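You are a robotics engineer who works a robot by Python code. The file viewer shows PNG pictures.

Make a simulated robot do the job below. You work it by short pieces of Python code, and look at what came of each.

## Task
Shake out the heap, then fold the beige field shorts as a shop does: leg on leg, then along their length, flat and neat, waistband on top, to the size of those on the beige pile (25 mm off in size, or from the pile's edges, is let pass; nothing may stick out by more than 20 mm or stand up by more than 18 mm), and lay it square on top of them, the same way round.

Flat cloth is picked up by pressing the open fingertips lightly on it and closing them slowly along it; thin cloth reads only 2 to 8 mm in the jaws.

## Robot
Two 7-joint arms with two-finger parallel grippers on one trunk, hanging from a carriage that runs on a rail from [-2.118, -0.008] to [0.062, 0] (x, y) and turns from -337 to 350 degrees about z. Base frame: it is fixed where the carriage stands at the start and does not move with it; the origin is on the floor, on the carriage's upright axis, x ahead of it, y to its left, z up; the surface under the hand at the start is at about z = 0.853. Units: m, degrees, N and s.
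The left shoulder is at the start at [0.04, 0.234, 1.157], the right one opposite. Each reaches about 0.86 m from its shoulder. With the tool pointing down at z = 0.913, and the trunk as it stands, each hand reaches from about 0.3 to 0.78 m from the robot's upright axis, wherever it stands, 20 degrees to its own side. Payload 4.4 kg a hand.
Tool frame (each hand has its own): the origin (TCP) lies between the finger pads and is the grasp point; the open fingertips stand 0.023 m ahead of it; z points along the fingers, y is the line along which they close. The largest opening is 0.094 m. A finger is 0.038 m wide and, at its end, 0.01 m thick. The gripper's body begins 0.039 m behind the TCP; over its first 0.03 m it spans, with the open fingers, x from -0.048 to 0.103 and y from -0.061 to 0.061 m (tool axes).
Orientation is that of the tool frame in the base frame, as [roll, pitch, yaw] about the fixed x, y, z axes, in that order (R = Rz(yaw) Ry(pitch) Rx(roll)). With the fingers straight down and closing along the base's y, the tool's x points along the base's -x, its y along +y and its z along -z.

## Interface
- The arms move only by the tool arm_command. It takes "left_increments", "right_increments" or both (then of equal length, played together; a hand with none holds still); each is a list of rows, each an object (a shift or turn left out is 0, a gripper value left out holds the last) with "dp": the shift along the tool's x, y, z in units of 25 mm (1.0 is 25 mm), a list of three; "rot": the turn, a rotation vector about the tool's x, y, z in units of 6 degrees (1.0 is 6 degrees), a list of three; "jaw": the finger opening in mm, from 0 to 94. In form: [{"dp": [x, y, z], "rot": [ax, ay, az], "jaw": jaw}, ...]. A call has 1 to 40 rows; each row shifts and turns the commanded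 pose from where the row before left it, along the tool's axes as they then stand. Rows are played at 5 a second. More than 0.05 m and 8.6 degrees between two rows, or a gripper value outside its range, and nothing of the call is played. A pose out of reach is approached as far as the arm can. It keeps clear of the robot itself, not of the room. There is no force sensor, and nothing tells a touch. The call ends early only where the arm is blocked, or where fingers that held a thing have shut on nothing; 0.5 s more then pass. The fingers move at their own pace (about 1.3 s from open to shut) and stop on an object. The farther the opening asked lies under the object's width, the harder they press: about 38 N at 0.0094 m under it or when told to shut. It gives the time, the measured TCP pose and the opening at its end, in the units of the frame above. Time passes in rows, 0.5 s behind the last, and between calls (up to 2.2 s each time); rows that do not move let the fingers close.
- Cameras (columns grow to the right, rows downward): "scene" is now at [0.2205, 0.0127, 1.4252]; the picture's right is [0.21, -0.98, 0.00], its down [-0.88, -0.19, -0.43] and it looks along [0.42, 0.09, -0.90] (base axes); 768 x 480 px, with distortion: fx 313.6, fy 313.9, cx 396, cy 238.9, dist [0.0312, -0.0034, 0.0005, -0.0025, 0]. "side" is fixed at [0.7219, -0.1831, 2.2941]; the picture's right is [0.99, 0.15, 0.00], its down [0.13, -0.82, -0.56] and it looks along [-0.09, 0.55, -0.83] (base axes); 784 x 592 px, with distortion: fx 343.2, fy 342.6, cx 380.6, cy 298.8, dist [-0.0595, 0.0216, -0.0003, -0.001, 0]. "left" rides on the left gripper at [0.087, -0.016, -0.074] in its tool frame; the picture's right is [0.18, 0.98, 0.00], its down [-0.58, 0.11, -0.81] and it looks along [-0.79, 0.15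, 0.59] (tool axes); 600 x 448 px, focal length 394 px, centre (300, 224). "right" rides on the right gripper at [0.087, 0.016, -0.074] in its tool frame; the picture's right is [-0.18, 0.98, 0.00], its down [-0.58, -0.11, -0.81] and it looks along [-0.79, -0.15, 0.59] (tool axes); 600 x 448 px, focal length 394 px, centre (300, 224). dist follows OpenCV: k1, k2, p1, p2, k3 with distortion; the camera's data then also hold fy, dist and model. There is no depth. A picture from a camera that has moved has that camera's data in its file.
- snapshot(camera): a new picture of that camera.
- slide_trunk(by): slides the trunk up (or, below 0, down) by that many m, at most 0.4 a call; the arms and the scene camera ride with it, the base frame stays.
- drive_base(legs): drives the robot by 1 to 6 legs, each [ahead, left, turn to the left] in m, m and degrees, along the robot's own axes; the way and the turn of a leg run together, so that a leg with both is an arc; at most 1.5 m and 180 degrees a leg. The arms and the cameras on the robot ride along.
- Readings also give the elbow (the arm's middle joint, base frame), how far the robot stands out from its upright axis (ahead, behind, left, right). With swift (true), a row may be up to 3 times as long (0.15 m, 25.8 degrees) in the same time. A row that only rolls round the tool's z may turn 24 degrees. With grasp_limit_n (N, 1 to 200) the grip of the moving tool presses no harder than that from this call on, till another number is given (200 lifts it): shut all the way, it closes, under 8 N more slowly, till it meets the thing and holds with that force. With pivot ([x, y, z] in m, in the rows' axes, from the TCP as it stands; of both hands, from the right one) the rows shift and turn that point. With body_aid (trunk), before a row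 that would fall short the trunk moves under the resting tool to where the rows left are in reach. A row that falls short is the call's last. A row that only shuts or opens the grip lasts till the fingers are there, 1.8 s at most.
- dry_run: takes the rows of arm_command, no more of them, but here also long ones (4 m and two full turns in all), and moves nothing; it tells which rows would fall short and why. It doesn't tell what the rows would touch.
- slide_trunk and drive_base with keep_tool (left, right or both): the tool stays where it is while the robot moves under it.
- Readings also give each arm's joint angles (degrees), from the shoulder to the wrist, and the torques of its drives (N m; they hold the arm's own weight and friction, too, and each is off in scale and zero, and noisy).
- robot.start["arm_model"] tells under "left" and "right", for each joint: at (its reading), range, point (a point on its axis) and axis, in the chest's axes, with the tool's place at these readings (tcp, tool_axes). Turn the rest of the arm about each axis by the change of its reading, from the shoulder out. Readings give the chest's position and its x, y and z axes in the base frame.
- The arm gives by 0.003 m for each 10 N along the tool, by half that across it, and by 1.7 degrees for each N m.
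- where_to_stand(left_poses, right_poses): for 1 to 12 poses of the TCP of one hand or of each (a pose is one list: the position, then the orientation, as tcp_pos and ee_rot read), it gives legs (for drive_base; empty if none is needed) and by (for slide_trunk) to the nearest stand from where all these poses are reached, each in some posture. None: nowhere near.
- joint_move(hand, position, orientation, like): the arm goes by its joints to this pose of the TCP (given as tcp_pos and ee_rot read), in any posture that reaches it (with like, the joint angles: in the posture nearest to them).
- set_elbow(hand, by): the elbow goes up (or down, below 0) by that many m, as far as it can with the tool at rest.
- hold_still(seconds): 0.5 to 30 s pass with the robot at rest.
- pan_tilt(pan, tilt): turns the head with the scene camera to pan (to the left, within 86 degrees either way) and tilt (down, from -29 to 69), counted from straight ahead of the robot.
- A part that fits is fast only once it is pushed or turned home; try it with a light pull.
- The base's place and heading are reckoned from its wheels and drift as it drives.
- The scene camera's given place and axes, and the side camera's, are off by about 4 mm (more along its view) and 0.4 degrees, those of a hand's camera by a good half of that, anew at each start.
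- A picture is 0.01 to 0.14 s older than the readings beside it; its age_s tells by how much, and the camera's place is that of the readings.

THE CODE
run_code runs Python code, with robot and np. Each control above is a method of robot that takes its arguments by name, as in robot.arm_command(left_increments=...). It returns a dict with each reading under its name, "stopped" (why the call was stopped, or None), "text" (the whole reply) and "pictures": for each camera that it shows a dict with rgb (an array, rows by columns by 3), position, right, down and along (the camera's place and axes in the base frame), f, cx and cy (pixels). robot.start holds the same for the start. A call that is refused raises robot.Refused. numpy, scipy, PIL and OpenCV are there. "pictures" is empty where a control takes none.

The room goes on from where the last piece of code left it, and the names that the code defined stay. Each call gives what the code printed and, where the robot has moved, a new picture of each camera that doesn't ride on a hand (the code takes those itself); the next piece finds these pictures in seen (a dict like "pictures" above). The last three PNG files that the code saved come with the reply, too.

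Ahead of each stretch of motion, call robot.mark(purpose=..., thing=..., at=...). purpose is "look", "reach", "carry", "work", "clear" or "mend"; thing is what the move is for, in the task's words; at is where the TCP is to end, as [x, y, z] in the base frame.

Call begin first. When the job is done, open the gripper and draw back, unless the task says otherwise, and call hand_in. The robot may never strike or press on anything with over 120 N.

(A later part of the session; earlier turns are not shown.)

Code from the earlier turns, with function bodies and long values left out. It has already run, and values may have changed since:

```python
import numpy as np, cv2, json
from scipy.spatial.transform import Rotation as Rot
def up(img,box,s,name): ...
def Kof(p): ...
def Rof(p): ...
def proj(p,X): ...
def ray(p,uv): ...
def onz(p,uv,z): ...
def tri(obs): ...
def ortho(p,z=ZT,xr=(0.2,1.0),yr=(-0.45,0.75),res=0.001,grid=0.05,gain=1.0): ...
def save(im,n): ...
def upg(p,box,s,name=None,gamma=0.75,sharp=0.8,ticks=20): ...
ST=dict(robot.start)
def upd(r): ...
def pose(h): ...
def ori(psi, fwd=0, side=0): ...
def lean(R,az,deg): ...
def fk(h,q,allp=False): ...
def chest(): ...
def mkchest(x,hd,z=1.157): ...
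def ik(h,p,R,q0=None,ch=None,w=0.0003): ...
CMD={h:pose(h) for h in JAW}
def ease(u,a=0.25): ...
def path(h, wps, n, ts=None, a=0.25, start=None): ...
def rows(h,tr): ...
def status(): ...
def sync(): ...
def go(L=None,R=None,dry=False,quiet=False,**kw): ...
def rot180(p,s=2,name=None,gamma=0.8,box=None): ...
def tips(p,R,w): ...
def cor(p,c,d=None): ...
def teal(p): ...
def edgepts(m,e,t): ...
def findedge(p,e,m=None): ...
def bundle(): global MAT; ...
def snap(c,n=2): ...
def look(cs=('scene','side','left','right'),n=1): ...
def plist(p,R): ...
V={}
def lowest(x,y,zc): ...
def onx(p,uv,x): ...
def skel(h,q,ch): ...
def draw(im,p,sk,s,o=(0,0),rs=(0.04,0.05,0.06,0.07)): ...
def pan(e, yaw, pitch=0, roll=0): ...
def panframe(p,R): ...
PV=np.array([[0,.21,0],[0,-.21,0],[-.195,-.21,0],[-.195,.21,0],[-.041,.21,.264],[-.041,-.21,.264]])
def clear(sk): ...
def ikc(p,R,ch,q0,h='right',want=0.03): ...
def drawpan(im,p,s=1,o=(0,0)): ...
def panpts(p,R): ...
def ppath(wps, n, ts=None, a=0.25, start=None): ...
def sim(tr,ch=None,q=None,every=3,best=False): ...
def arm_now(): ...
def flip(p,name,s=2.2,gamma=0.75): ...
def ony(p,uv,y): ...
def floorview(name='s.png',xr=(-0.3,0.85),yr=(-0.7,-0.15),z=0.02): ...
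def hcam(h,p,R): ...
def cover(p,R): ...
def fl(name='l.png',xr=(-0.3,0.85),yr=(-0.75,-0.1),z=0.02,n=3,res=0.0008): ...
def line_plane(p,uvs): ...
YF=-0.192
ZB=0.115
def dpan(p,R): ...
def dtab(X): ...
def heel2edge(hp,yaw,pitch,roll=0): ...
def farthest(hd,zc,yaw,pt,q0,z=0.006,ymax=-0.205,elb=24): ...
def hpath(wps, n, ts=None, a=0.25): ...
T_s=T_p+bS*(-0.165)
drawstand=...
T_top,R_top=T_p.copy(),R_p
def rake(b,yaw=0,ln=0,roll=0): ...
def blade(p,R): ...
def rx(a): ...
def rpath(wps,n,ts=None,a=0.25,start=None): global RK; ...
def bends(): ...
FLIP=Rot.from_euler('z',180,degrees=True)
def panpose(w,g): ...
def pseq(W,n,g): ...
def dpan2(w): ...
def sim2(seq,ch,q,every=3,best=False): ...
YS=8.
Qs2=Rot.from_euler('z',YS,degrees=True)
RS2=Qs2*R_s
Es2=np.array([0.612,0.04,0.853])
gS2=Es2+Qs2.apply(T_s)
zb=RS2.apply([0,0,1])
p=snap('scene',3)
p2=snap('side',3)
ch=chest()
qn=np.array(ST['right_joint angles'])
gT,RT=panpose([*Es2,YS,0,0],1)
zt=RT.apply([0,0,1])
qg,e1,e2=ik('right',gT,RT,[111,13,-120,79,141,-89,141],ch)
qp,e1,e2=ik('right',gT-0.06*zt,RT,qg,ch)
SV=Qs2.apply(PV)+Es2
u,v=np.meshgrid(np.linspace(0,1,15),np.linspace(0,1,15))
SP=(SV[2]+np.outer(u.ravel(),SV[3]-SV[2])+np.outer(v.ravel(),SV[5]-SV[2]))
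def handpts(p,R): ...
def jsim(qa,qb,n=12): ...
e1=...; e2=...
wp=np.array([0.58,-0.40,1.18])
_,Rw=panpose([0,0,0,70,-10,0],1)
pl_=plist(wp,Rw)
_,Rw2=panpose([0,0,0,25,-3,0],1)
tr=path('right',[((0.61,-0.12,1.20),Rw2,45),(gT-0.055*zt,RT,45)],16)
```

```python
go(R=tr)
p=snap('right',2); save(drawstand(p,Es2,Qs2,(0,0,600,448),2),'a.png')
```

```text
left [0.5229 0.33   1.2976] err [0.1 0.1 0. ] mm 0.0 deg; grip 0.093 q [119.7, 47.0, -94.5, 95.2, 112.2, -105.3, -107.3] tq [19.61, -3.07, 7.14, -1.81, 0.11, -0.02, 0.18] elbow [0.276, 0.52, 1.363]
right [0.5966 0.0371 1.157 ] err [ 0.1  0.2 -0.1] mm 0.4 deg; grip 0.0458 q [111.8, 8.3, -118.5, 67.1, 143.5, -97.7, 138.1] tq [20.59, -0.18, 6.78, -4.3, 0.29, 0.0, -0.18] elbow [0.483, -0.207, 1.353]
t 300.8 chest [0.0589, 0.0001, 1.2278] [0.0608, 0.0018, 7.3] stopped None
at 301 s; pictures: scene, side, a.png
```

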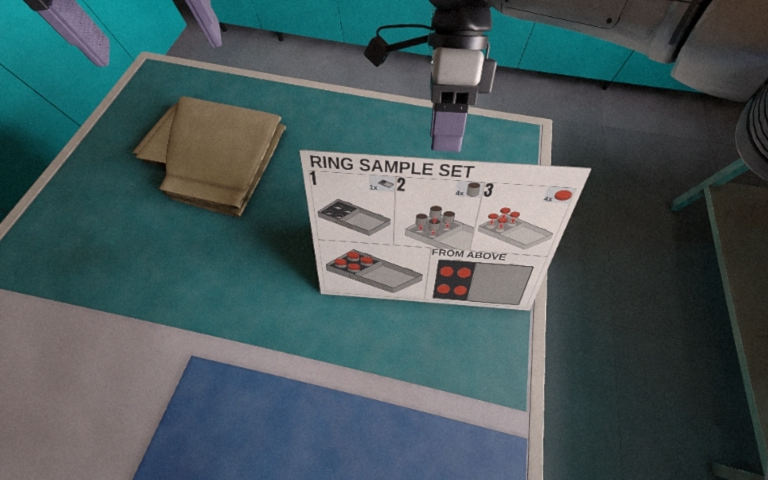

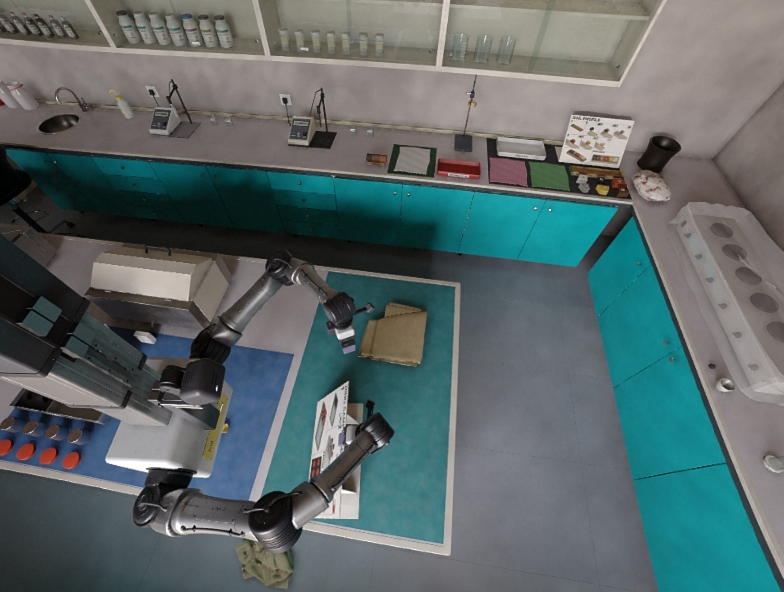

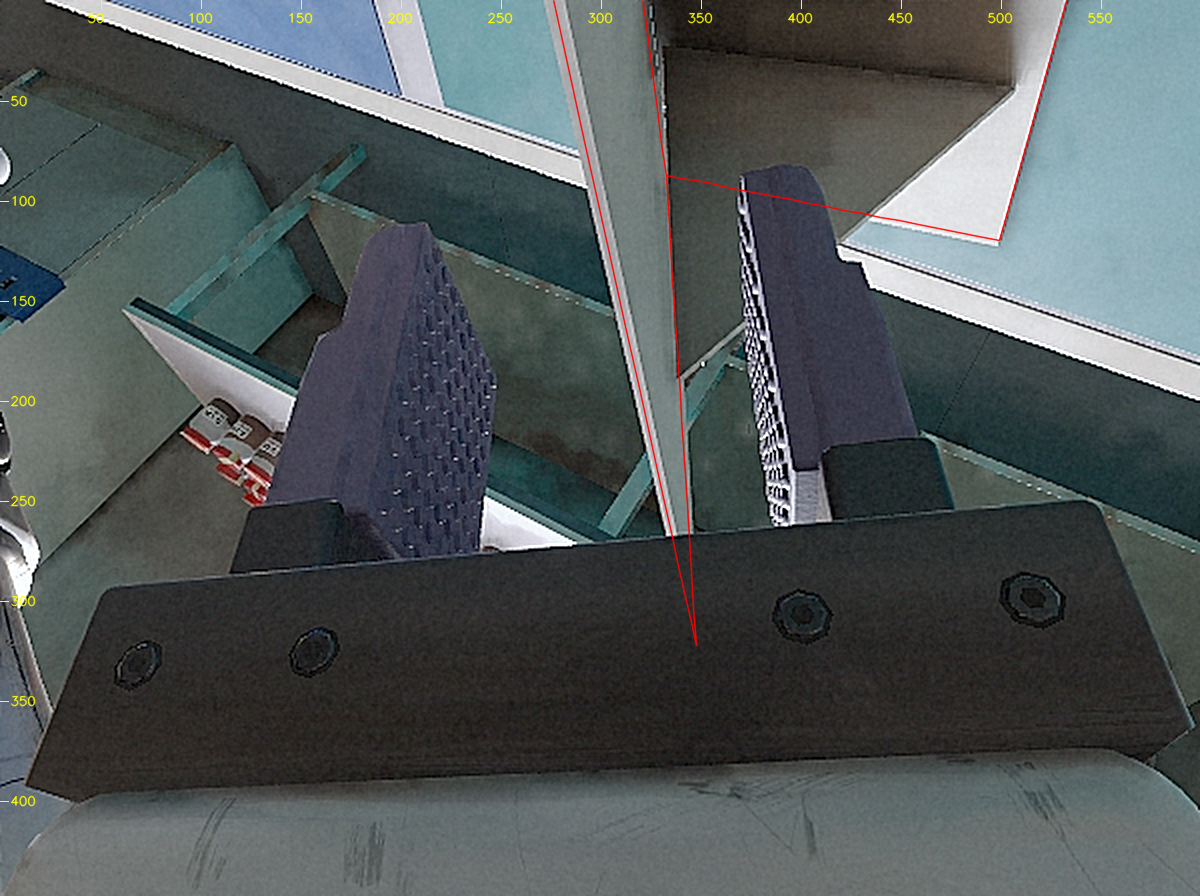

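```python
tr=path('right',[(gT,RT,22)],6); go(R=tr,quiet=True)
go(R=[(gT,RT,0.)])
p_,R_=pose('right'); T_p=Qs2.inv().apply(p_-Es2); R_p=Qs2.inv()*R_
print(T_p,T_top,np.degrees((R_p.inv()*R_top*FLIP).as_rotvec()))
p=snap('right',2); save(drawstand(p,Es2,Qs2,(0,0,600,448),2),'a.png')
```

```text
left [0.5229 0.3299 1.2976] err [0.1 0.  0. ] mm 0.0 deg; grip 0.093 q [119.7, 47.0, -94.5, 95.2, 112.2, -105.3, -107.3] tq [19.56, -3.01, 7.46, -2.33, 0.11, -0.17, 0.07] elbow [0.276, 0.52, 1.363]
right [0.5691 0.0331 1.1096] err [ 0.2  0.1 -0.1] mm 0.1 deg; grip 0.0028 q [109.7, 11.1, -119.1, 76.9, 140.8, -89.7, 141.9] tq [20.02, 0.25, 6.92, -2.59, 0.31, 0.04, -0.12] elbow [0.488, -0.225, 1.339]
t 303.3 chest [0.0589, 0.0001, 1.2278] [0.0608, 0.0018, 7.3] stopped None
[-0.04344279 -0.00086232  0.2566    ] [-0.0437 -0.0009  0.2567] [ 6.36638613e-15 -8.61629160e-02  5.07538363e-02]
at 303 s; pictures: scene, side, a.png
```

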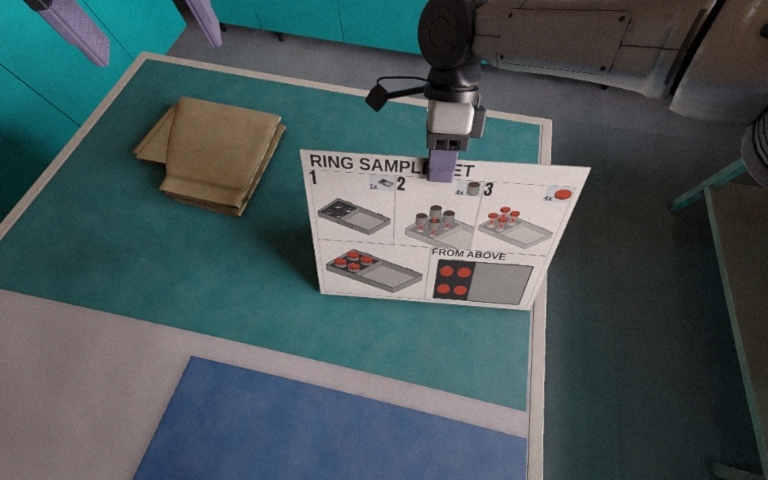

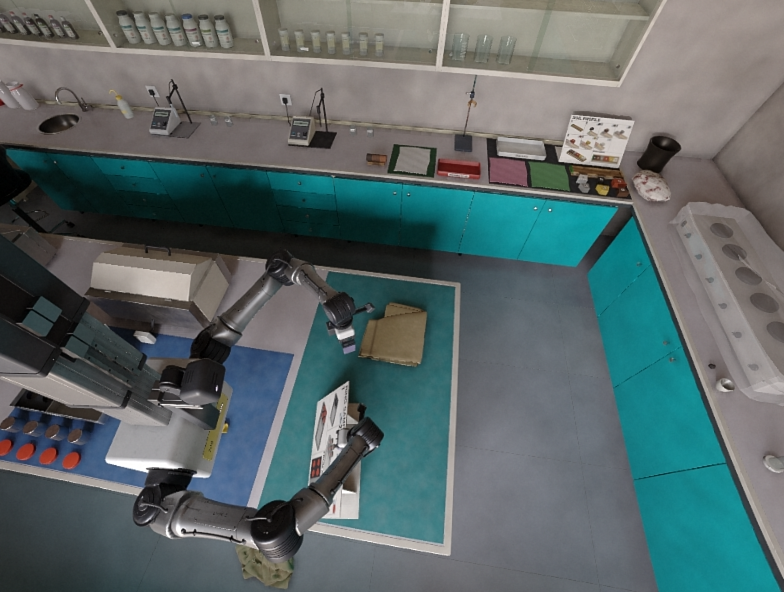

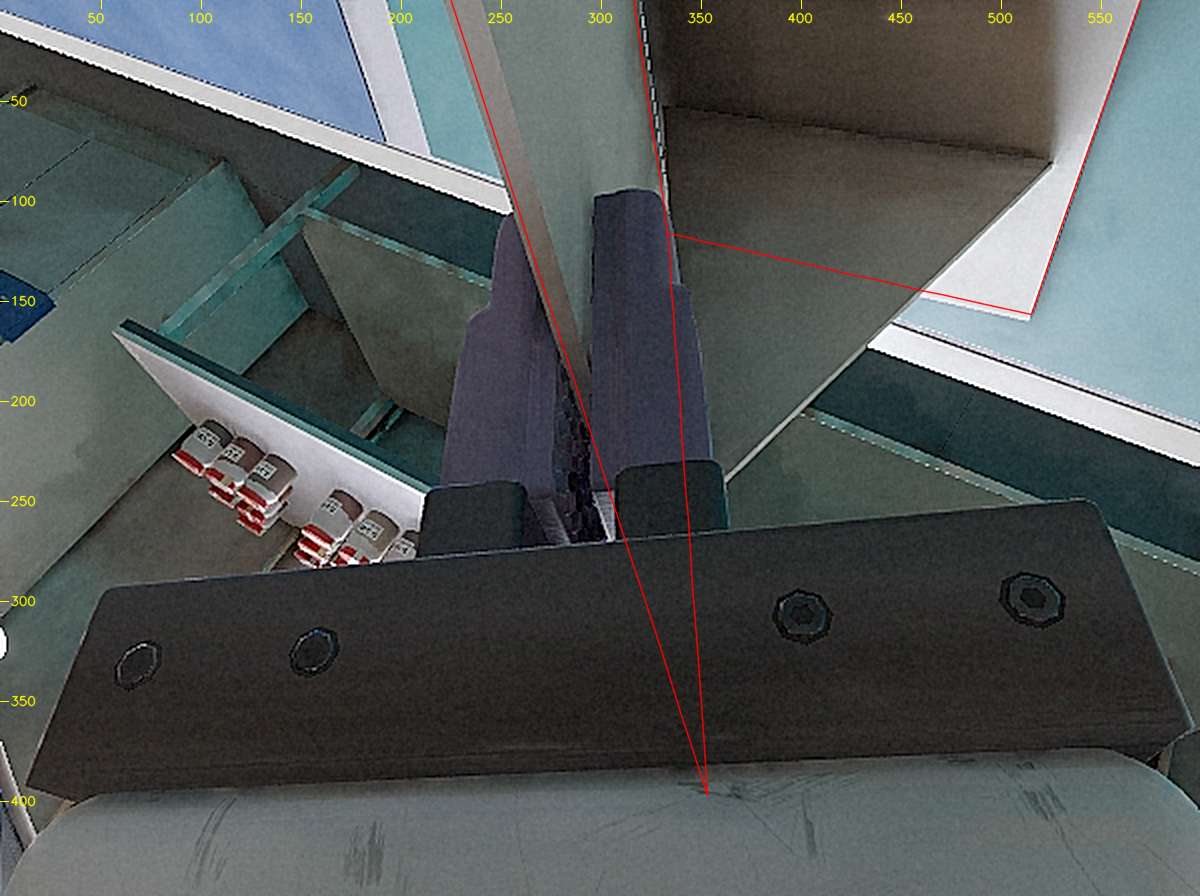

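```python
PANYAW=8
W1=[(0.607,0.03,0.885,14,0),(0.57,-0.17,0.90,70,0),(0.50,-0.38,0.90,135,0),(0.47,-0.49,0.885,185,0)]
tr=ppath(W1,36); q=sim(tr,every=3); r=go(R=tr,dry=True)
# after the carriage has turned by -12.3 deg
c=np.array([0.06,0,0]); Rz=Rot.from_euler('z',-12.3,degrees=True); e1_=c+Rz.apply(np.array(W1[-1][:3])-c); print(e1_)
ch5=mkchest(0.06,-5,1.228)
tr2=ppath([(0.38,-0.52,0.70,180,0),(0.35,-0.49,0.50,180,0),(0.315,-0.46,0.30,180,0)],24,start=np.r_[e1_,172.7,0,0]); q=sim(tr2,ch=ch5,q=q,every=2)
ch5L=mkchest(0.06,-5,1.026)
tr3=ppath([(0.315,-0.43,0.0,180,3),(-0.09,-0.43,0,180,3)],16,start=np.r_[0.315,-0.46,0.10,180,0,0]); q=sim(tr3,ch=ch5L,q=q,every=1)
```

```text
0 [ 110   11 -119   77  141  -90  142] err 0 0.0 arm clear 310 stand clear 0.001 low 0.855 elbow [ 0.49 -0.23  1.34]
3 [ 113   12 -119   78  141  -94  137] err 0 0.0 arm clear 310 stand clear 0.031 low 0.885 elbow [ 0.48 -0.23  1.36]
6 [ 116   15 -121   84  138  -96  126] err 0 0.0 arm clear 310 stand clear 0.038 low 0.892 elbow [ 0.47 -0.26  1.38]
9 [ 120   24 -124   94  128  -99  109] err 0 0.0 arm clear 310 stand clear 0.044 low 0.898 elbow [ 0.46 -0.31  1.39]
12 [ 124   34 -126  104  115 -101   90] err 0 0.0 arm clear 310 stand clear 0.046 low 0.900 elbow [ 0.43 -0.38  1.39]
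15 [ 127   46 -128  113  100 -102   70] err 0 0.0 arm clear 310 stand clear 0.046 low 0.900 elbow [ 0.39 -0.44  1.38]
18 [ 131   59 -129  121   86 -101   48] err 0 0.0 arm clear 310 stand clear 0.046 low 0.900 elbow [ 0.34 -0.51  1.35]
21 [ 135   73 -129  126   74  -99   21] err 0 0.0 arm clear 310 stand clear 0.046 low 0.900 elbow [ 0.28 -0.56  1.31]
24 [ 141   86 -130  127   68  -93   -8] err 0 0.0 arm clear 310 stand clear 0.046 low 0.900 elbow [ 0.22 -0.59  1.25]
27 [ 146   98 -130  125   69  -89  -37] err 0 0.0 arm clear 308 stand clear 0.042 low 0.895 elbow [ 0.18 -0.6   1.2 ]
30 [ 148  104 -129  122   73  -87  -58] err 0 0.0 arm clear 303 stand clear 0.047 low 0.889 elbow [ 0.16 -0.6   1.16]
33 [ 149  106 -128  121   76  -86  -69] err 0 0.0 arm clear 300 stand clear 0.046 low 0.886 elbow [ 0.15 -0.59  1.15]
35 [ 150  107 -128  120   77  -86  -71] err 0 0.0 arm clear 299 stand clear 0.044 low 0.885 elbow [ 0.15 -0.59  1.15]
right 36 rows; max step mm 30.1 deg 6.6
every row is in reach
[ 0.3562038  -0.56609479  0.885     ]
0 [ 149  106 -128  120   77  -85  -71] err 0 0.0 arm clear 302 stand clear 0.127 low 0.882 elbow [ 0.02 -0.6   1.15]
2 [ 144  106 -128  121   76  -80  -71] err 0 0.0 arm clear 303 stand clear 0.117 low 0.861 elbow [ 0.02 -0.6   1.15]
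4 [ 136  104 -130  122   73  -71  -70] err 0 0.0 arm clear 305 stand clear 0.105 low 0.818 elbow [ 0.01 -0.6   1.16]
6 [ 124  100 -133  121   68  -57  -66] err 0 0.0 arm clear 308 stand clear 0.091 low 0.757 elbow [ 0.02 -0.61  1.19]
8 [ 112   94 -135  120   59  -43  -57] err 0 0.0 arm clear 310 stand clear 0.075 low 0.692 elbow [ 0.05 -0.61  1.21]
10 [ 100   87 -138  116   43  -32  -39] err 0 0.0 arm clear 267 stand clear 0.065 low 0.626 elbow [ 0.09 -0.61  1.21]
12 [  88   79 -139  111   20  -26  -14] err 0 0.0 arm clear 229 stand clear 0.056 low 0.561 elbow [ 0.13 -0.61  1.2 ]
14 [  70   73 -130  105    0  -25    6] err 0 0.0 arm clear 203 stand clear 0.051 low 0.495 elbow [ 0.16 -0.6   1.16]
16 [  55   66 -123   96  -14  -25   21] err 0 0.0 arm clear 190 stand clear 0.042 low 0.430 elbow [ 0.18 -0.58  1.11]
18 [  43   60 -115   85  -24  -24   29] err 0 0.0 arm clear 184 stand clear 0.032 low 0.368 elbow [ 0.19 -0.56  1.06]
20 [  35   54 -109   76  -31  -23   35] err 0 0.0 arm clear 180 stand clear 0.028 low 0.324 elbow [ 0.18 -0.53  1.02]
22 [  31   52 -106   71  -35  -21   38] err 0 0.0 arm clear 176 stand clear 0.040 low 0.303 elbow [ 0.18 -0.52  1.01]
23 [  31   51 -105   70  -35  -21   38] err 0 0.0 arm clear 176 stand clear 0.042 low 0.300 elbow [ 0.18 -0.52  1.  ]
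0 [  30   51 -105   69  -37  -21   40] err 0 0.0 arm clear 72 stand clear 0.056 low 0.094 elbow [ 0.18 -0.52  0.8 ]
1 [  29   47 -105   64  -43  -21   46] err 0 0.0 arm clear 65 stand clear 0.050 low 0.074 elbow [ 0.18 -0.5   0.78]
2 [  25   41 -105   54  -54  -21   59] err 0 0.0 arm clear 53 stand clear 0.040 low 0.040 elbow [ 0.18 -0.47  0.75]
3 [  23   33 -107   40  -69  -21   77] err 0 0.0 arm clear 37 stand clear 0.030 low 0.006 elbow [ 0.18 -0.43  0.72]
4 [  22   32 -107   37  -72  -22   81] err 0 0.0 arm clear 35 stand clear 0.028 low -0.000 elbow [ 0.18 -0.42  0.71]
5 [  21   33 -107   39  -70  -23   79] err 0 0.0 arm clear 36 stand clear 0.028 low -0.000 elbow [ 0.18 -0.42  0.71]
6 [  19   34 -105   42  -69  -25   76] err 0 0.0 arm clear 38 stand clear 0.028 low -0.000 elbow [ 0.16 -0.43  0.72]
7 [  17   36 -104   45  -69  -27   73] err 0 0.0 arm clear 40 stand clear 0.028 low -0.000 elbow [ 0.15 -0.44  0.72]
8 [  13   38 -101   48  -70  -30   72] err 0 0.0 arm clear 42 stand clear 0.028 low -0.000 elbow [ 0.12 -0.45  0.72]
9 [  8  39 -99  50 -72 -33  72] err 0 0.0 arm clear 43 stand clear 0.028 low -0.000 elbow [ 0.1  -0.45  0.72]
10 [   4   40 -101   50  -74  -39   74] err 0 0.0 arm clear 43 stand clear 0.000 low -0.000 elbow [ 0.07 -0.45  0.72]
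11 [  -2   39 -101   47  -77  -44   77] err 0 0.0 arm clear 41 stand clear 0.000 low -0.000 elbow [ 0.04 -0.45  0.72]
12 [ -9  37 -98  42 -83 -47  82] err 0 0.0 arm clear 37 stand clear 0.000 low -0.000 elbow [ 0.01 -0.43  0.71]
13 [-13  33 -99  34 -85 -51  87] err 0 0.0 arm clear 31 stand clear 0.000 low -0.000 elbow [-0.01 -0.41  0.7 ]
14 [-16  29 -99  26 -89 -53  93] err 0 0.0 arm clear 25 stand clear 0.000 low -0.000 elbow [-0.03 -0.39  0.7 ]
15 [-17  28 -97  22 -91 -54  95] err 0 0.0 arm clear 19 stand clear 0.000 low -0.000 elbow [-0.04 -0.37  0.7 ]
at 303 s; pictures: scene, side
```

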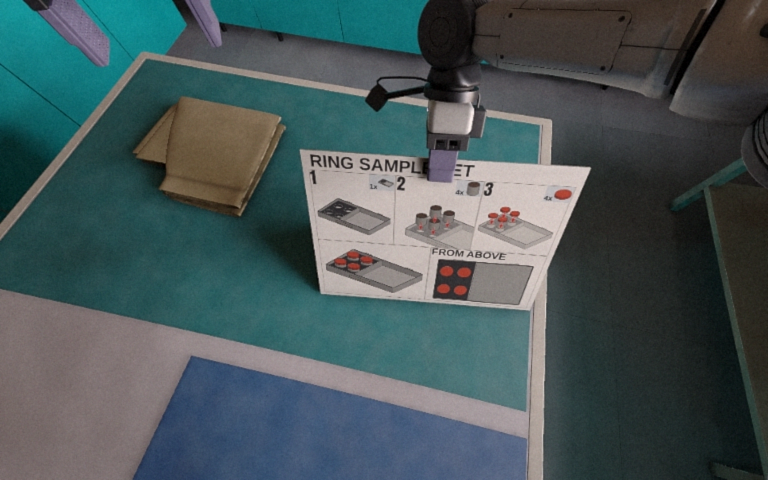

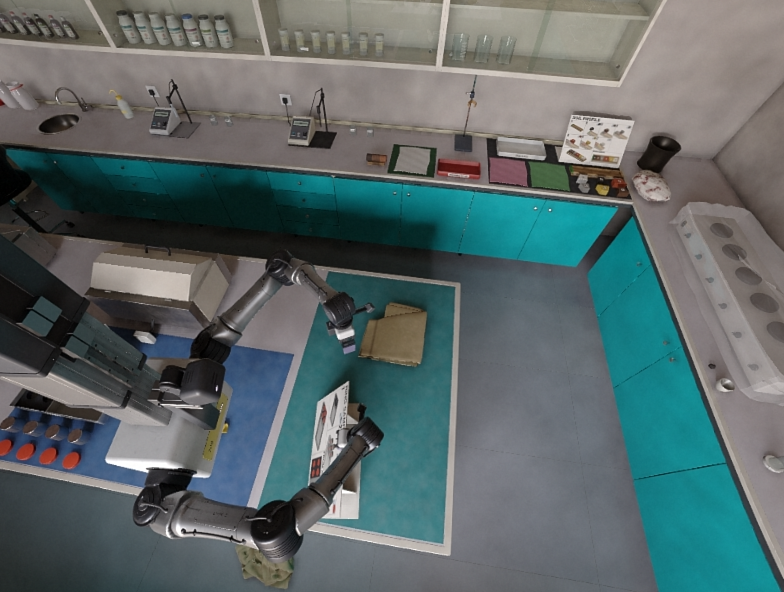

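```python
e0=c+Rz.apply(Es2+[0,0,0.035]-c); print(e0)
W1=[(0.61,-0.24,0.90,65,0),(0.60,-0.39,0.90,130,0),(0.60,-0.48,0.885,180,0)]
q0,_,_=ik('right',*pan(Es2+[0,0,0.035],8),None)
tr=ppath(W1,32,start=np.r_[e0,-4.3,0,0]); q=sim(tr,ch=ch5,q=q0,every=3)
W2=[(0.55,-0.49,0.68,180,0),(0.43,-0.48,0.47,180,0),(0.33,-0.46,0.32,180,0)]
tr2=ppath(W2,24,start=np.r_[W1[-1],0]); q=sim(tr2,ch=ch5,q=q,every=2)
```

```text
[ 0.60785037 -0.07851095  0.888     ]
0 [ 111   12 -116   76  141  -94  143] err 0 0.0 arm clear 310 stand clear 0.034 low 0.888 elbow [ 0.43 -0.32  1.35]
3 [ 113   13 -118   77  139  -96  135] err 0 0.0 arm clear 310 stand clear 0.036 low 0.890 elbow [ 0.42 -0.32  1.36]
6 [ 115   15 -121   79  134 -100  118] err 0 0.0 arm clear 310 stand clear 0.040 low 0.894 elbow [ 0.41 -0.34  1.37]
9 [ 117   20 -123   82  122 -103   94] err 0 0.0 arm clear 310 stand clear 0.044 low 0.898 elbow [ 0.4  -0.37  1.38]
12 [ 118   26 -124   87  107 -102   70] err 0 0.0 arm clear 310 stand clear 0.046 low 0.900 elbow [ 0.38 -0.4   1.38]
15 [ 119   33 -124   91   93  -96   46] err 0 0.0 arm clear 310 stand clear 0.071 low 0.900 elbow [ 0.36 -0.45  1.37]
18 [ 121   41 -125   95   83  -86   22] err 0 0.0 arm clear 310 stand clear 0.062 low 0.900 elbow [ 0.32 -0.49  1.37]
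21 [ 122   49 -126   96   79  -74   -3] err 0 0.0 arm clear 310 stand clear 0.050 low 0.900 elbow [ 0.29 -0.52  1.35]
24 [ 122   54 -127   94   81  -62  -30] err 0 0.0 arm clear 310 stand clear 0.043 low 0.895 elbow [ 0.26 -0.54  1.34]
27 [ 122   57 -127   91   88  -55  -53] err 0 0.0 arm clear 310 stand clear 0.043 low 0.888 elbow [ 0.25 -0.56  1.33]
30 [ 121   58 -127   90   93  -53  -64] err 0 0.0 arm clear 310 stand clear 0.048 low 0.885 elbow [ 0.25 -0.56  1.32]
31 [ 121   58 -127   90   93  -53  -65] err 0 0.0 arm clear 310 stand clear 0.048 low 0.885 elbow [ 0.25 -0.56  1.32]
0 [ 121   59 -127   90   93  -52  -65] err 0 0.0 arm clear 310 stand clear 0.047 low 0.882 elbow [ 0.25 -0.56  1.32]
2 [ 118   60 -127   91   91  -50  -64] err 0 0.0 arm clear 310 stand clear 0.039 low 0.858 elbow [ 0.25 -0.56  1.31]
4 [ 113   61 -126   92   86  -46  -61] err 0 0.0 arm clear 310 stand clear 0.043 low 0.811 elbow [ 0.24 -0.57  1.29]
6 [ 106   63 -126   94   79  -40  -57] err 0 0.0 arm clear 310 stand clear 0.046 low 0.746 elbow [ 0.24 -0.57  1.26]
8 [  98   64 -126   94   70  -34  -50] err 0 0.0 arm clear 284 stand clear 0.047 low 0.680 elbow [ 0.24 -0.58  1.24]
10 [  89   64 -126   95   58  -29  -41] err 0 0.0 arm clear 245 stand clear 0.046 low 0.616 elbow [ 0.24 -0.58  1.21]
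12 [  80   64 -125   95   41  -25  -27] err 0 0.0 arm clear 215 stand clear 0.043 low 0.555 elbow [ 0.23 -0.58  1.18]
14 [  70   63 -124   93   22  -22  -10] err 0 0.0 arm clear 196 stand clear 0.044 low 0.496 elbow [ 0.23 -0.57  1.15]
16 [  58   61 -118   89    4  -21    5] err 0 0.0 arm clear 188 stand clear 0.039 low 0.436 elbow [ 0.22 -0.57  1.11]
18 [  43   59 -108   83   -9  -21   13] err 0 0.0 arm clear 182 stand clear 0.032 low 0.380 elbow [ 0.19 -0.55  1.06]
20 [  34   56 -102   78  -19  -21   20] err 0 0.0 arm clear 180 stand clear 0.026 low 0.341 elbow [ 0.18 -0.54  1.03]
22 [ 29  54 -98  75 -23 -20  22] err 0 0.0 arm clear 176 stand clear 0.026 low 0.322 elbow [ 0.17 -0.53  1.01]
23 [ 28  54 -97  74 -24 -20  22] err 0 0.0 arm clear 176 stand clear 0.027 low 0.320 elbow [ 0.17 -0.53  1.01]
at 303 s; pictures: none, as the robot has not moved
```

```python
robot.mark(purpose='mend',thing='card stand used to fetch the shorts',at=[0.64,-0.48,1.14])
PANYAW=8
go(R=ppath([(*(Es2+[0,0,0.035]),8,0)],5),quiet=True)
upd(robot.drive_base(legs=[[0,0,-12.3]])); sync(); status()
tr=ppath(W1,32); r=go(R=tr,dry=True)
if 'every row' in r['text']:
    go(R=tr); PANYAW=180; arm_now()
    tr2=ppath(W2,24); go(R=tr2,dry=True)
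    p=snap('right',2); e,Q=panframe(*pose('right')); save(drawstand(p,e,Q,(0,0,600,448),2),'a.png')
```

```text
left [0.5823 0.2241 1.2977] err [0. 0. 0.] mm 0.0 deg; grip 0.093 q [119.8, 47.0, -94.5, 95.1, 112.2, -105.4, -107.4] tq [20.1, -2.79, 7.67, -1.47, 0.05, -0.04, 0.08] elbow [0.3809, 0.462, 1.363]
right [ 0.5647 -0.0761  1.1443] err [0. 0. 0.] mm 0.0 deg; grip 0.0027 q [112.9, 11.0, -118.6, 76.0, 143.2, -92.7, 141.8] tq [21.22, 0.37, 7.79, -4.12, 0.65, -0.24, -0.19] elbow [0.424, -0.31, 1.358]
t 306.0 chest [0.0587, 0.0005, 1.227] [0.0569, 0.0013, -4.7] stopped None
right 32 rows; max step mm 23.1 deg 7.7
every row is in reach
left [0.5824 0.2236 1.2976] err [ 0.1 -0.5 -0.1] mm 0.0 deg; grip 0.093 q [119.7, 47.0, -94.5, 95.1, 112.2, -105.4, -107.4] tq [19.63, -3.42, 7.74, -1.77, 0.14, -0.19, 0.16] elbow [0.3809, 0.462, 1.363]
right [ 0.6432 -0.48    1.1413] err [-0.2 -0.9 -0.3] mm 0.2 deg; grip 0.0027 q [115.9, 60.6, -118.5, 89.5, 90.0, -56.3, -65.0] tq [17.66, -7.23, 9.83, -1.84, -0.44, 0.71, -0.12] elbow [0.2461, -0.565, 1.304]
t 312.9 chest [0.0587, 0.0003, 1.2269] [0.0569, 0.0013, -4.8] stopped None
arm clear 309 mm; stand clear 0.048 low 0.8843; edge [ 0.6002 -0.4803  0.8846] [ 1.798e+02  1.000e-01 -1.000e-01] trunk gap 224 mm
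right 24 rows; max step mm 35.9 deg 0.0
every row is in reach
at 313 s; pictures: scene, side, a.png
```

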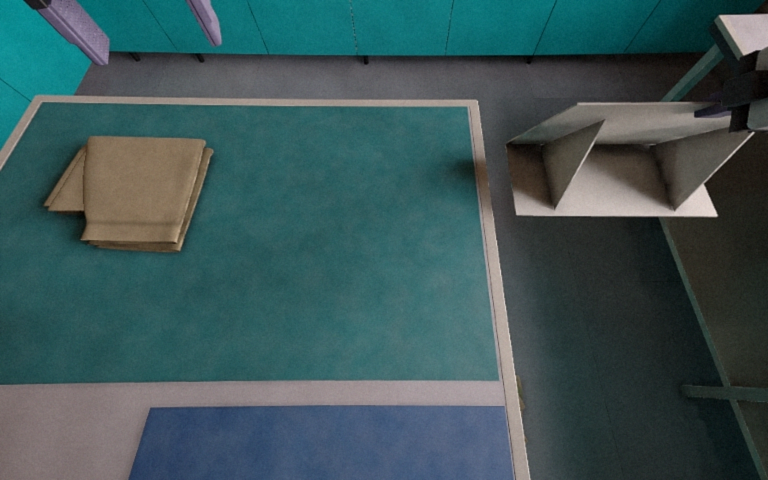

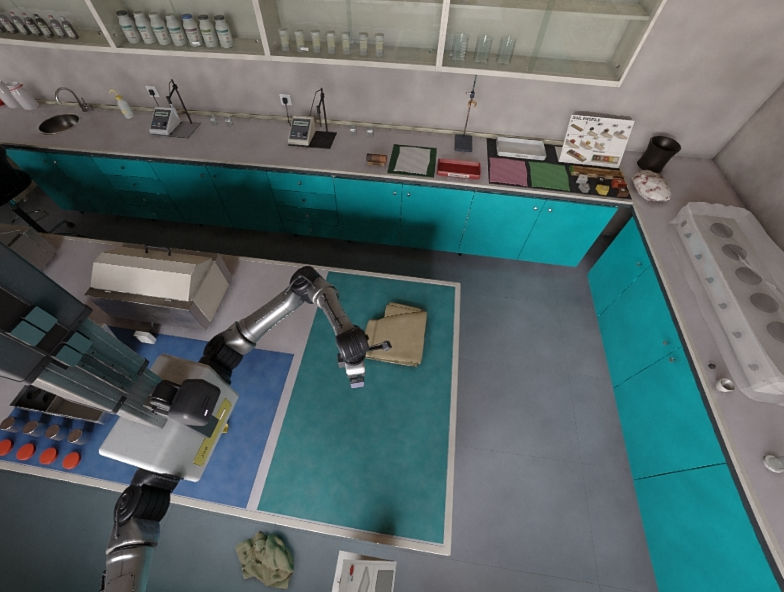

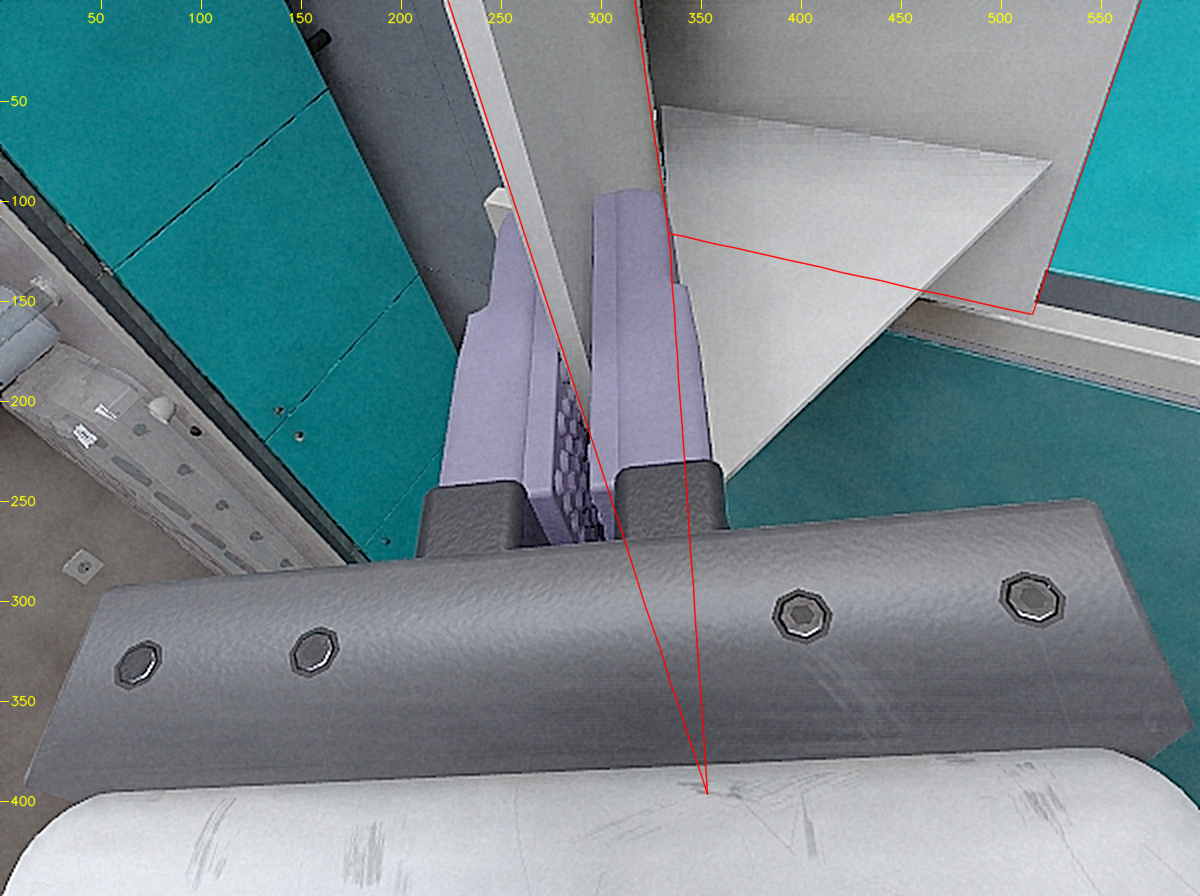

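```python
robot.mark(purpose='mend',thing='beige field shorts on the floor',at=[0.37,-0.46,0.37])
go(R=tr2); arm_now()
pr1=snap('right',3); e,Q=panframe(*pose('right')); save(drawstand(pr1,e,Q,(0,0,600,448),2),'a.png'); ps=floorview()
```

```text
left [0.5825 0.2237 1.2976] err [ 0.2 -0.4 -0.1] mm 0.0 deg; grip 0.093 q [119.7, 47.0, -94.5, 95.2, 112.2, -105.4, -107.4] tq [19.97, -3.51, 7.73, -2.43, 0.12, -0.15, 0.14] elbow [0.3809, 0.462, 1.363]
right [ 0.3735 -0.4601  0.5761] err [ 0.1 -1.  -0.5] mm 0.2 deg; grip 0.0027 q [22.2, 54.3, -86.7, 74.0, -17.5, -17.7, 10.2] tq [9.98, 10.47, 4.96, 3.77, -0.29, 0.03, -0.18] elbow [0.149, -0.529, 1.002]
t 318.0 chest [0.0588, 0.0003, 1.2273] [0.0569, 0.0013, -4.8] stopped None
arm clear 178 mm; stand clear 0.028 low 0.3189; edge [ 0.3296 -0.4607  0.3196] [-1.798e+02 -1.000e-01 -1.000e-01] trunk gap 224 mm
at 318 s; pictures: scene, side, a.png, s.png
```

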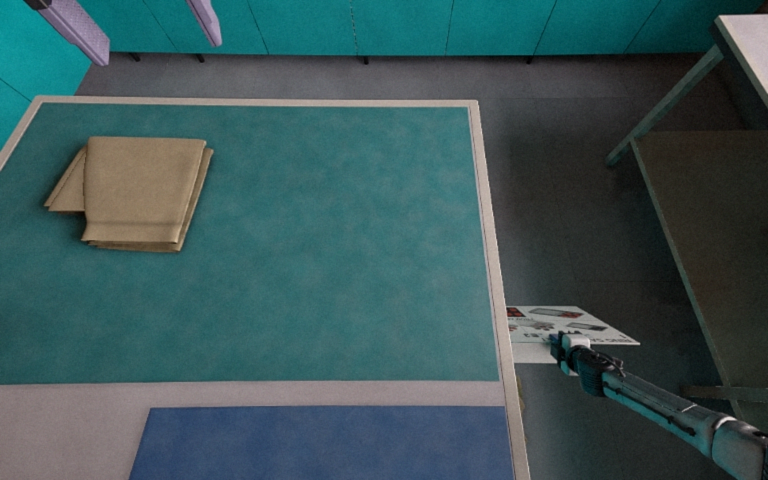

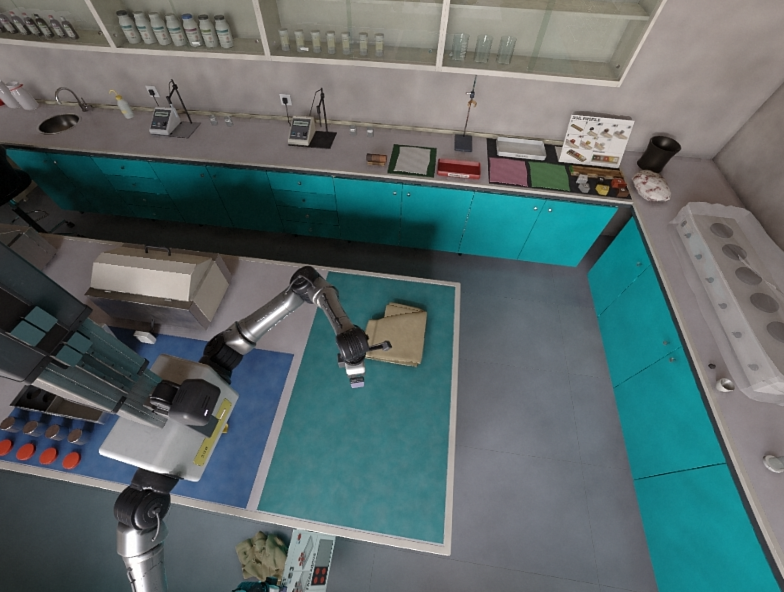

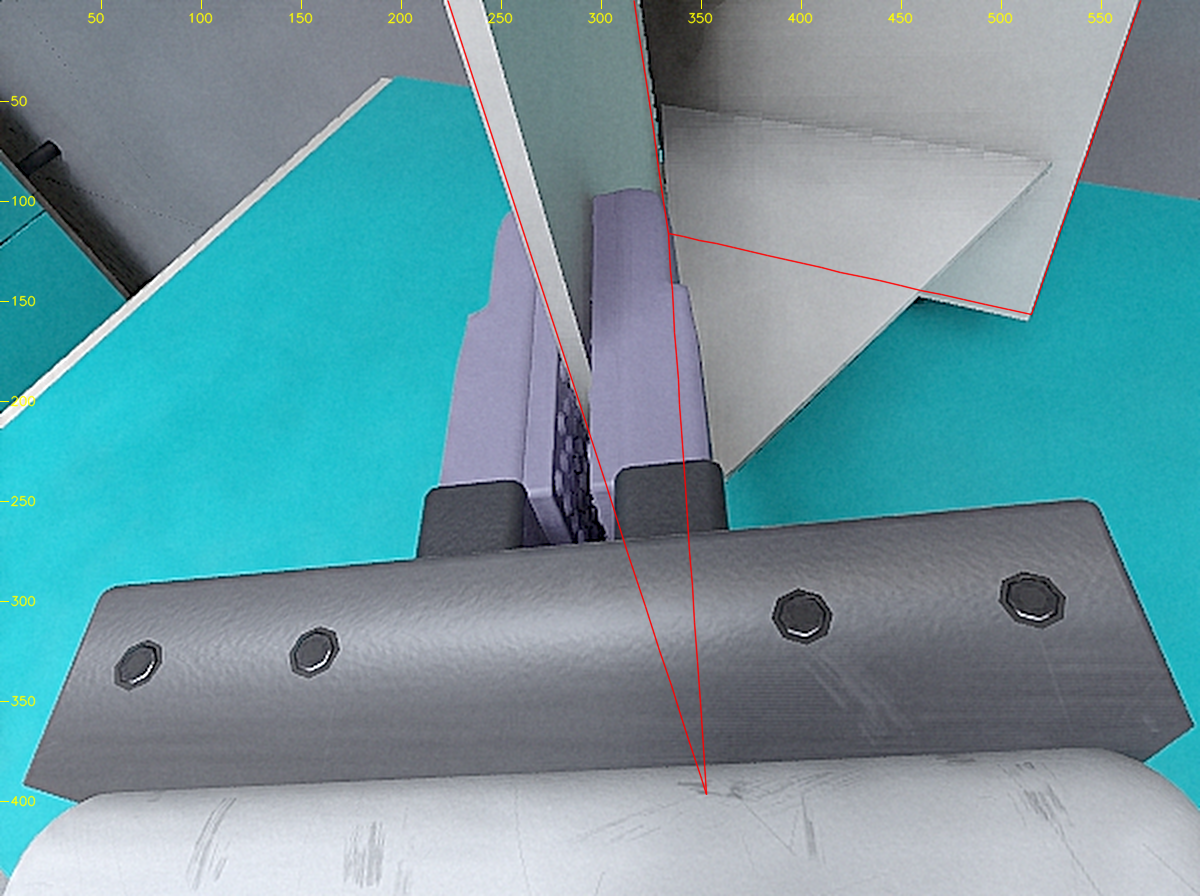

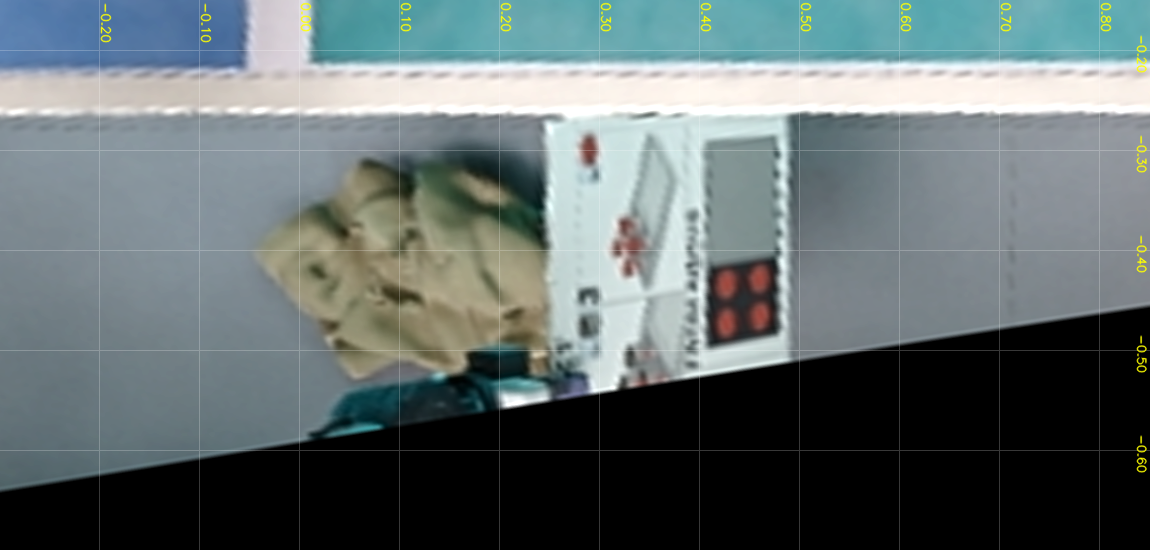

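```python
def front(p,xr=(-0.4,0.6),zr=(0.0,0.85),res=0.002,y=-0.19):
    xs=np.arange(xr[0],xr[1],res); zs=np.arange(zr[1],zr[0],-res); X,Z=np.meshgrid(xs,zs)
    W=np.c_[X.ravel(),np.full(X.size,y),Z.ravel()]
    uv=proj(p,W).astype(np.float32); d=(W-p['position'])@p['along']; uv[d<0.05]=-10
    im=cv2.remap(p['rgb'],uv[:,0].reshape(X.shape),uv[:,1].reshape(X.shape),cv2.INTER_LINEAR)
    h,w=p['rgb'].shape[:2]; ok=((uv[:,0]>0)&(uv[:,0]<w)&(uv[:,1]>0)&(uv[:,1]<h)).reshape(X.shape)
    im=np.ascontiguousarray((255*(im/255.)**0.7).astype(np.uint8))
    for x in np.arange(np.ceil(xr[0]*10)/10,xr[1],0.1): cv2.putText(im,'%.1f'%x,(int((x-xr[0])/res),12),0,0.35,(255,255,0),1)
    for z in np.arange(0.1,zr[1],0.1): cv2.putText(im,'%.1f'%z,(0,int((zr[1]-z)/res)),0,0.35,(255,255,0),1)
    return im,ok
cands=[]
for k,v in list(globals().items()):
    if isinstance(v,dict):
        for kk,p in ([('',v)] if 'rgb' in v else [(a,b) for a,b in v.items() if isinstance(b,dict) and 'rgb' in b]):
            if 'position' in p and p['position'][1]<-0.26:
                im,ok=front(p); cands.append((ok[275:370,130:290].mean(),k,kk,np.round(p['position'],2),im))
cands.sort(key=lambda t:-t[0]); print([(round(c[0],2),)+c[1:4] for c in cands])
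ims=[c[4] for c in cands[:6]]; ims+= [np.zeros_like(ims[0])]*(6-len(ims))
save(np.vstack([np.hstack(ims[:3]),np.hstack(ims[3:6])]),'a.png')
```

```text
[(np.float64(1.0), 'F1', '', array([ 0.53, -0.29,  1.09])), (np.float64(1.0), 'F2', '', array([ 0.53, -0.29,  1.09])), (np.float64(1.0), 'F3', '', array([ 0.53, -0.29,  1.09])), (np.float64(1.0), 'F4', '', array([ 0.53, -0.29,  1.09])), (np.float64(1.0), 'F5', '', array([ 0.53, -0.29,  1.09])), (np.float64(1.0), 'F6', '', array([ 0.54, -0.29,  1.1 ])), (np.float64(1.0), 'F7', '', array([ 0.54, -0.29,  1.1 ])), (np.float64(1.0), 'F8', '', array([ 0.54, -0.29,  1.1 ])), (np.float64(1.0), 'F9', '', array([ 0.54, -0.29,  1.1 ])), (np.float64(1.0), 'pl', '', array([ 0.54, -0.29,  1.1 ])), (np.float64(0.99), 'a', '', array([ 0.53, -0.28,  1.17])), (np.float64(0.97), 'V', 'h2', array([ 0.4 , -0.67,  1.07])), (np.float64(0.0), 'p', '', array([ 0.59, -0.57,  1.2 ])), (np.float64(0.0), 'V', 'h1', array([ 0.49, -0.55,  1.45])), (np.float64(0.0), 'pr', '', array([ 0.48, -0.38,  0.64])), (np.float64(0.0), 'pr1', '', array([ 0.32, -0.55,  0.63]))]
at 318 s; pictures: a.png
```

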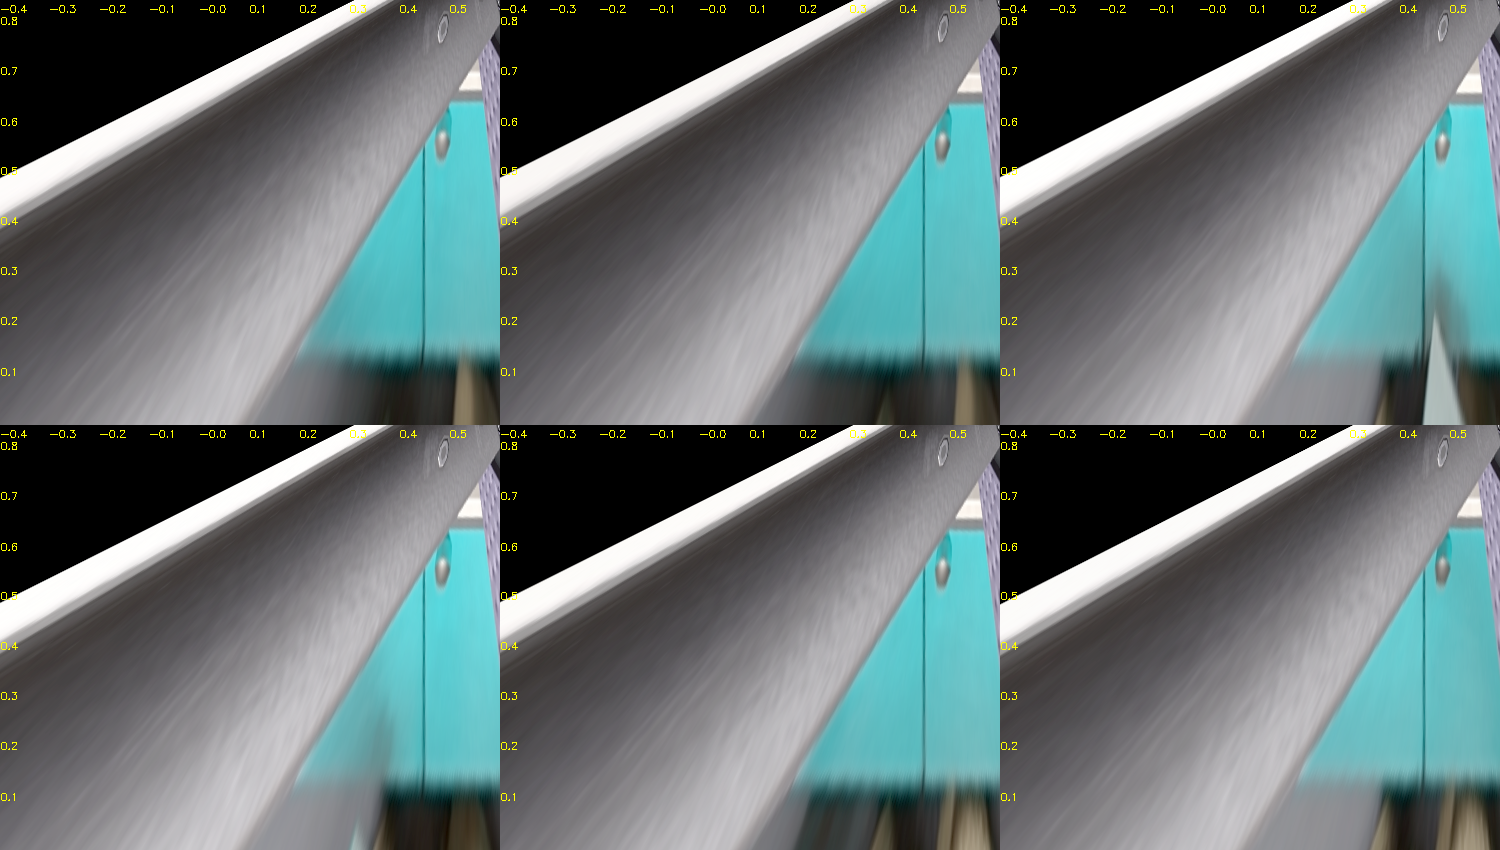

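```python
im,ok=front(V['h2'],xr=(-0.6,0.9),res=0.0012); save(im,'a.png'); save(V['h2']['rgb'],'b.png')
```

```text
at 318 s; pictures: a.png, b.png
```

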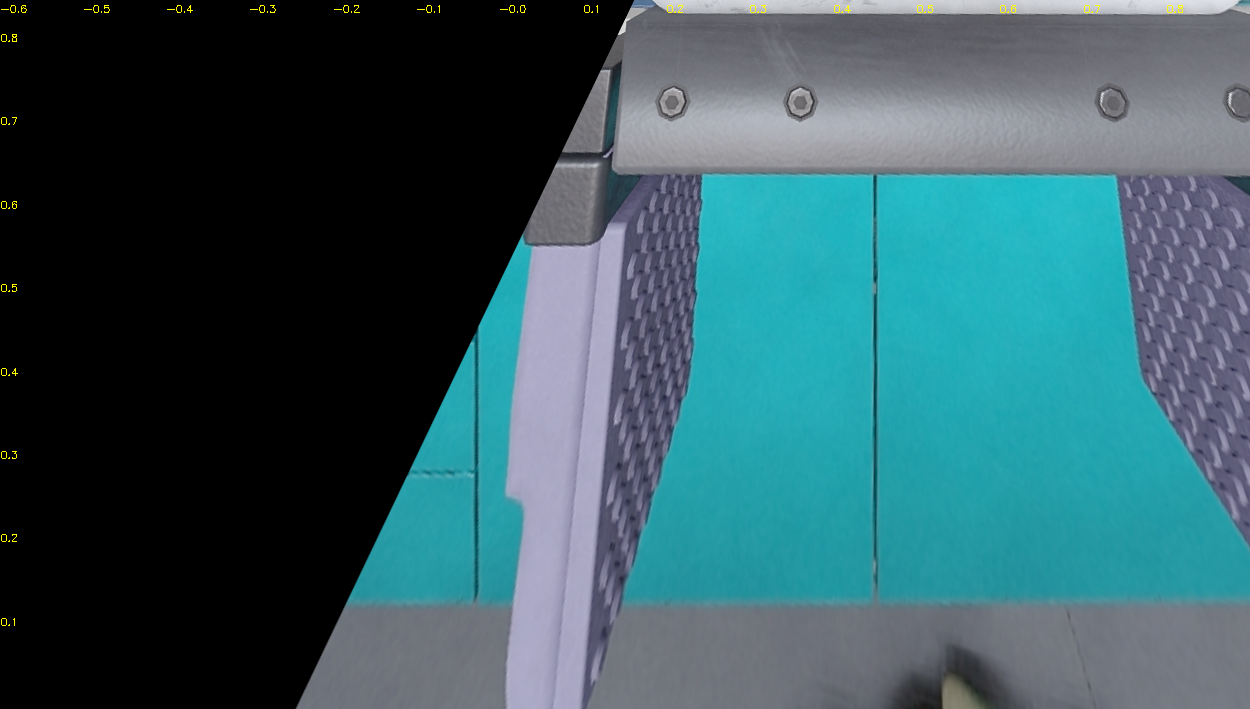

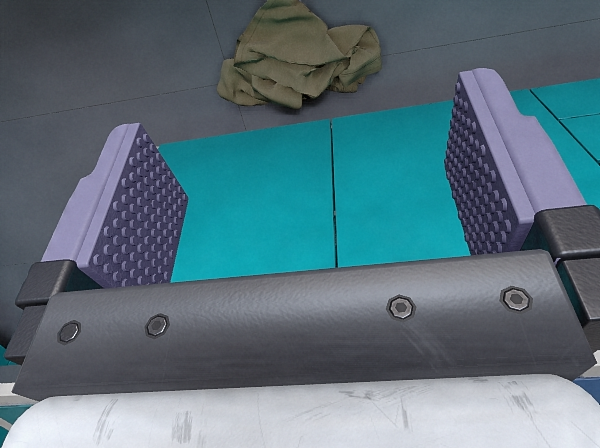

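```python
def dpan(p,R):
    X=panpts(p,R); dy=np.maximum(-0.233-X[:,1],0); dz=np.maximum(X[:,2]-0.854,0)
    top=np.hypot(dy,np.maximum(dz,np.maximum(0.80-X[:,2],0)))
    knob=np.hypot(np.maximum(-0.228-X[:,1],0),np.maximum(np.maximum(X[:,2]-0.78,np.where(X[:,0]>-0.2,0.6,0.17)-X[:,2]),0))
    cab=np.hypot(np.maximum(YF-X[:,1],0),np.maximum(np.maximum(X[:,2]-0.82,ZB-X[:,2]),0))
    return min(top.min(),knob.min(),cab.min()),X[:,2].min()
upd(robot.slide_trunk(by=-0.202)); sync(); status(); arm_now()
tr=ppath([(0.322,-0.435,0.04,180,2),(0.316,-0.426,0.004,180,4)],10); q=sim(tr,every=3); r=go(R=tr,dry=True)
```

```text
left [0.5825 0.2241 1.0964] err [0. 0. 0.] mm 0.0 deg; grip 0.093 q [119.7, 47.0, -94.3, 95.1, 112.2, -105.5, -107.4] tq [19.28, -2.95, 7.24, -1.53, 0.03, -0.01, 0.17] elbow [0.381, 0.462, 1.161]
right [ 0.3736 -0.4599  0.3745] err [0. 0. 0.] mm 0.0 deg; grip 0.0027 q [22.9, 54.4, -87.8, 74.2, -18.1, -17.9, 11.4] tq [9.42, 10.34, 4.86, 3.23, -0.3, -0.02, -0.17] elbow [0.151, -0.53, 0.801]
t 321.1 chest [0.059, 0.0003, 1.0253] [0.057, 0.0013, -4.8] stopped None
arm clear 74 mm; stand clear 0.058 low 0.1173; edge [ 0.3297 -0.4605  0.118 ] [-1.797e+02 -1.000e-01 -1.000e-01] trunk gap 22 mm
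0 [ 23  54 -88  74 -19 -18  12] err 0 0.0 arm clear 73 stand clear 0.056 low 0.114 elbow [ 0.15 -0.53  0.8 ]
3 [ 21  48 -88  65 -32 -17  25] err 0 0.0 arm clear 61 stand clear 0.044 low 0.076 elbow [ 0.16 -0.5   0.77]
6 [ 18  40 -88  52 -58 -16  50] err 0 0.0 arm clear 46 stand clear 0.031 low 0.031 elbow [ 0.16 -0.46  0.73]
9 [ 16  34 -89  41 -78 -18  71] err 0 0.0 arm clear 35 stand clear 0.024 low 0.004 elbow [ 0.16 -0.43  0.71]
right 10 rows; max step mm 16.2 deg 0.8
every row is in reach
at 321 s; pictures: scene, side
```

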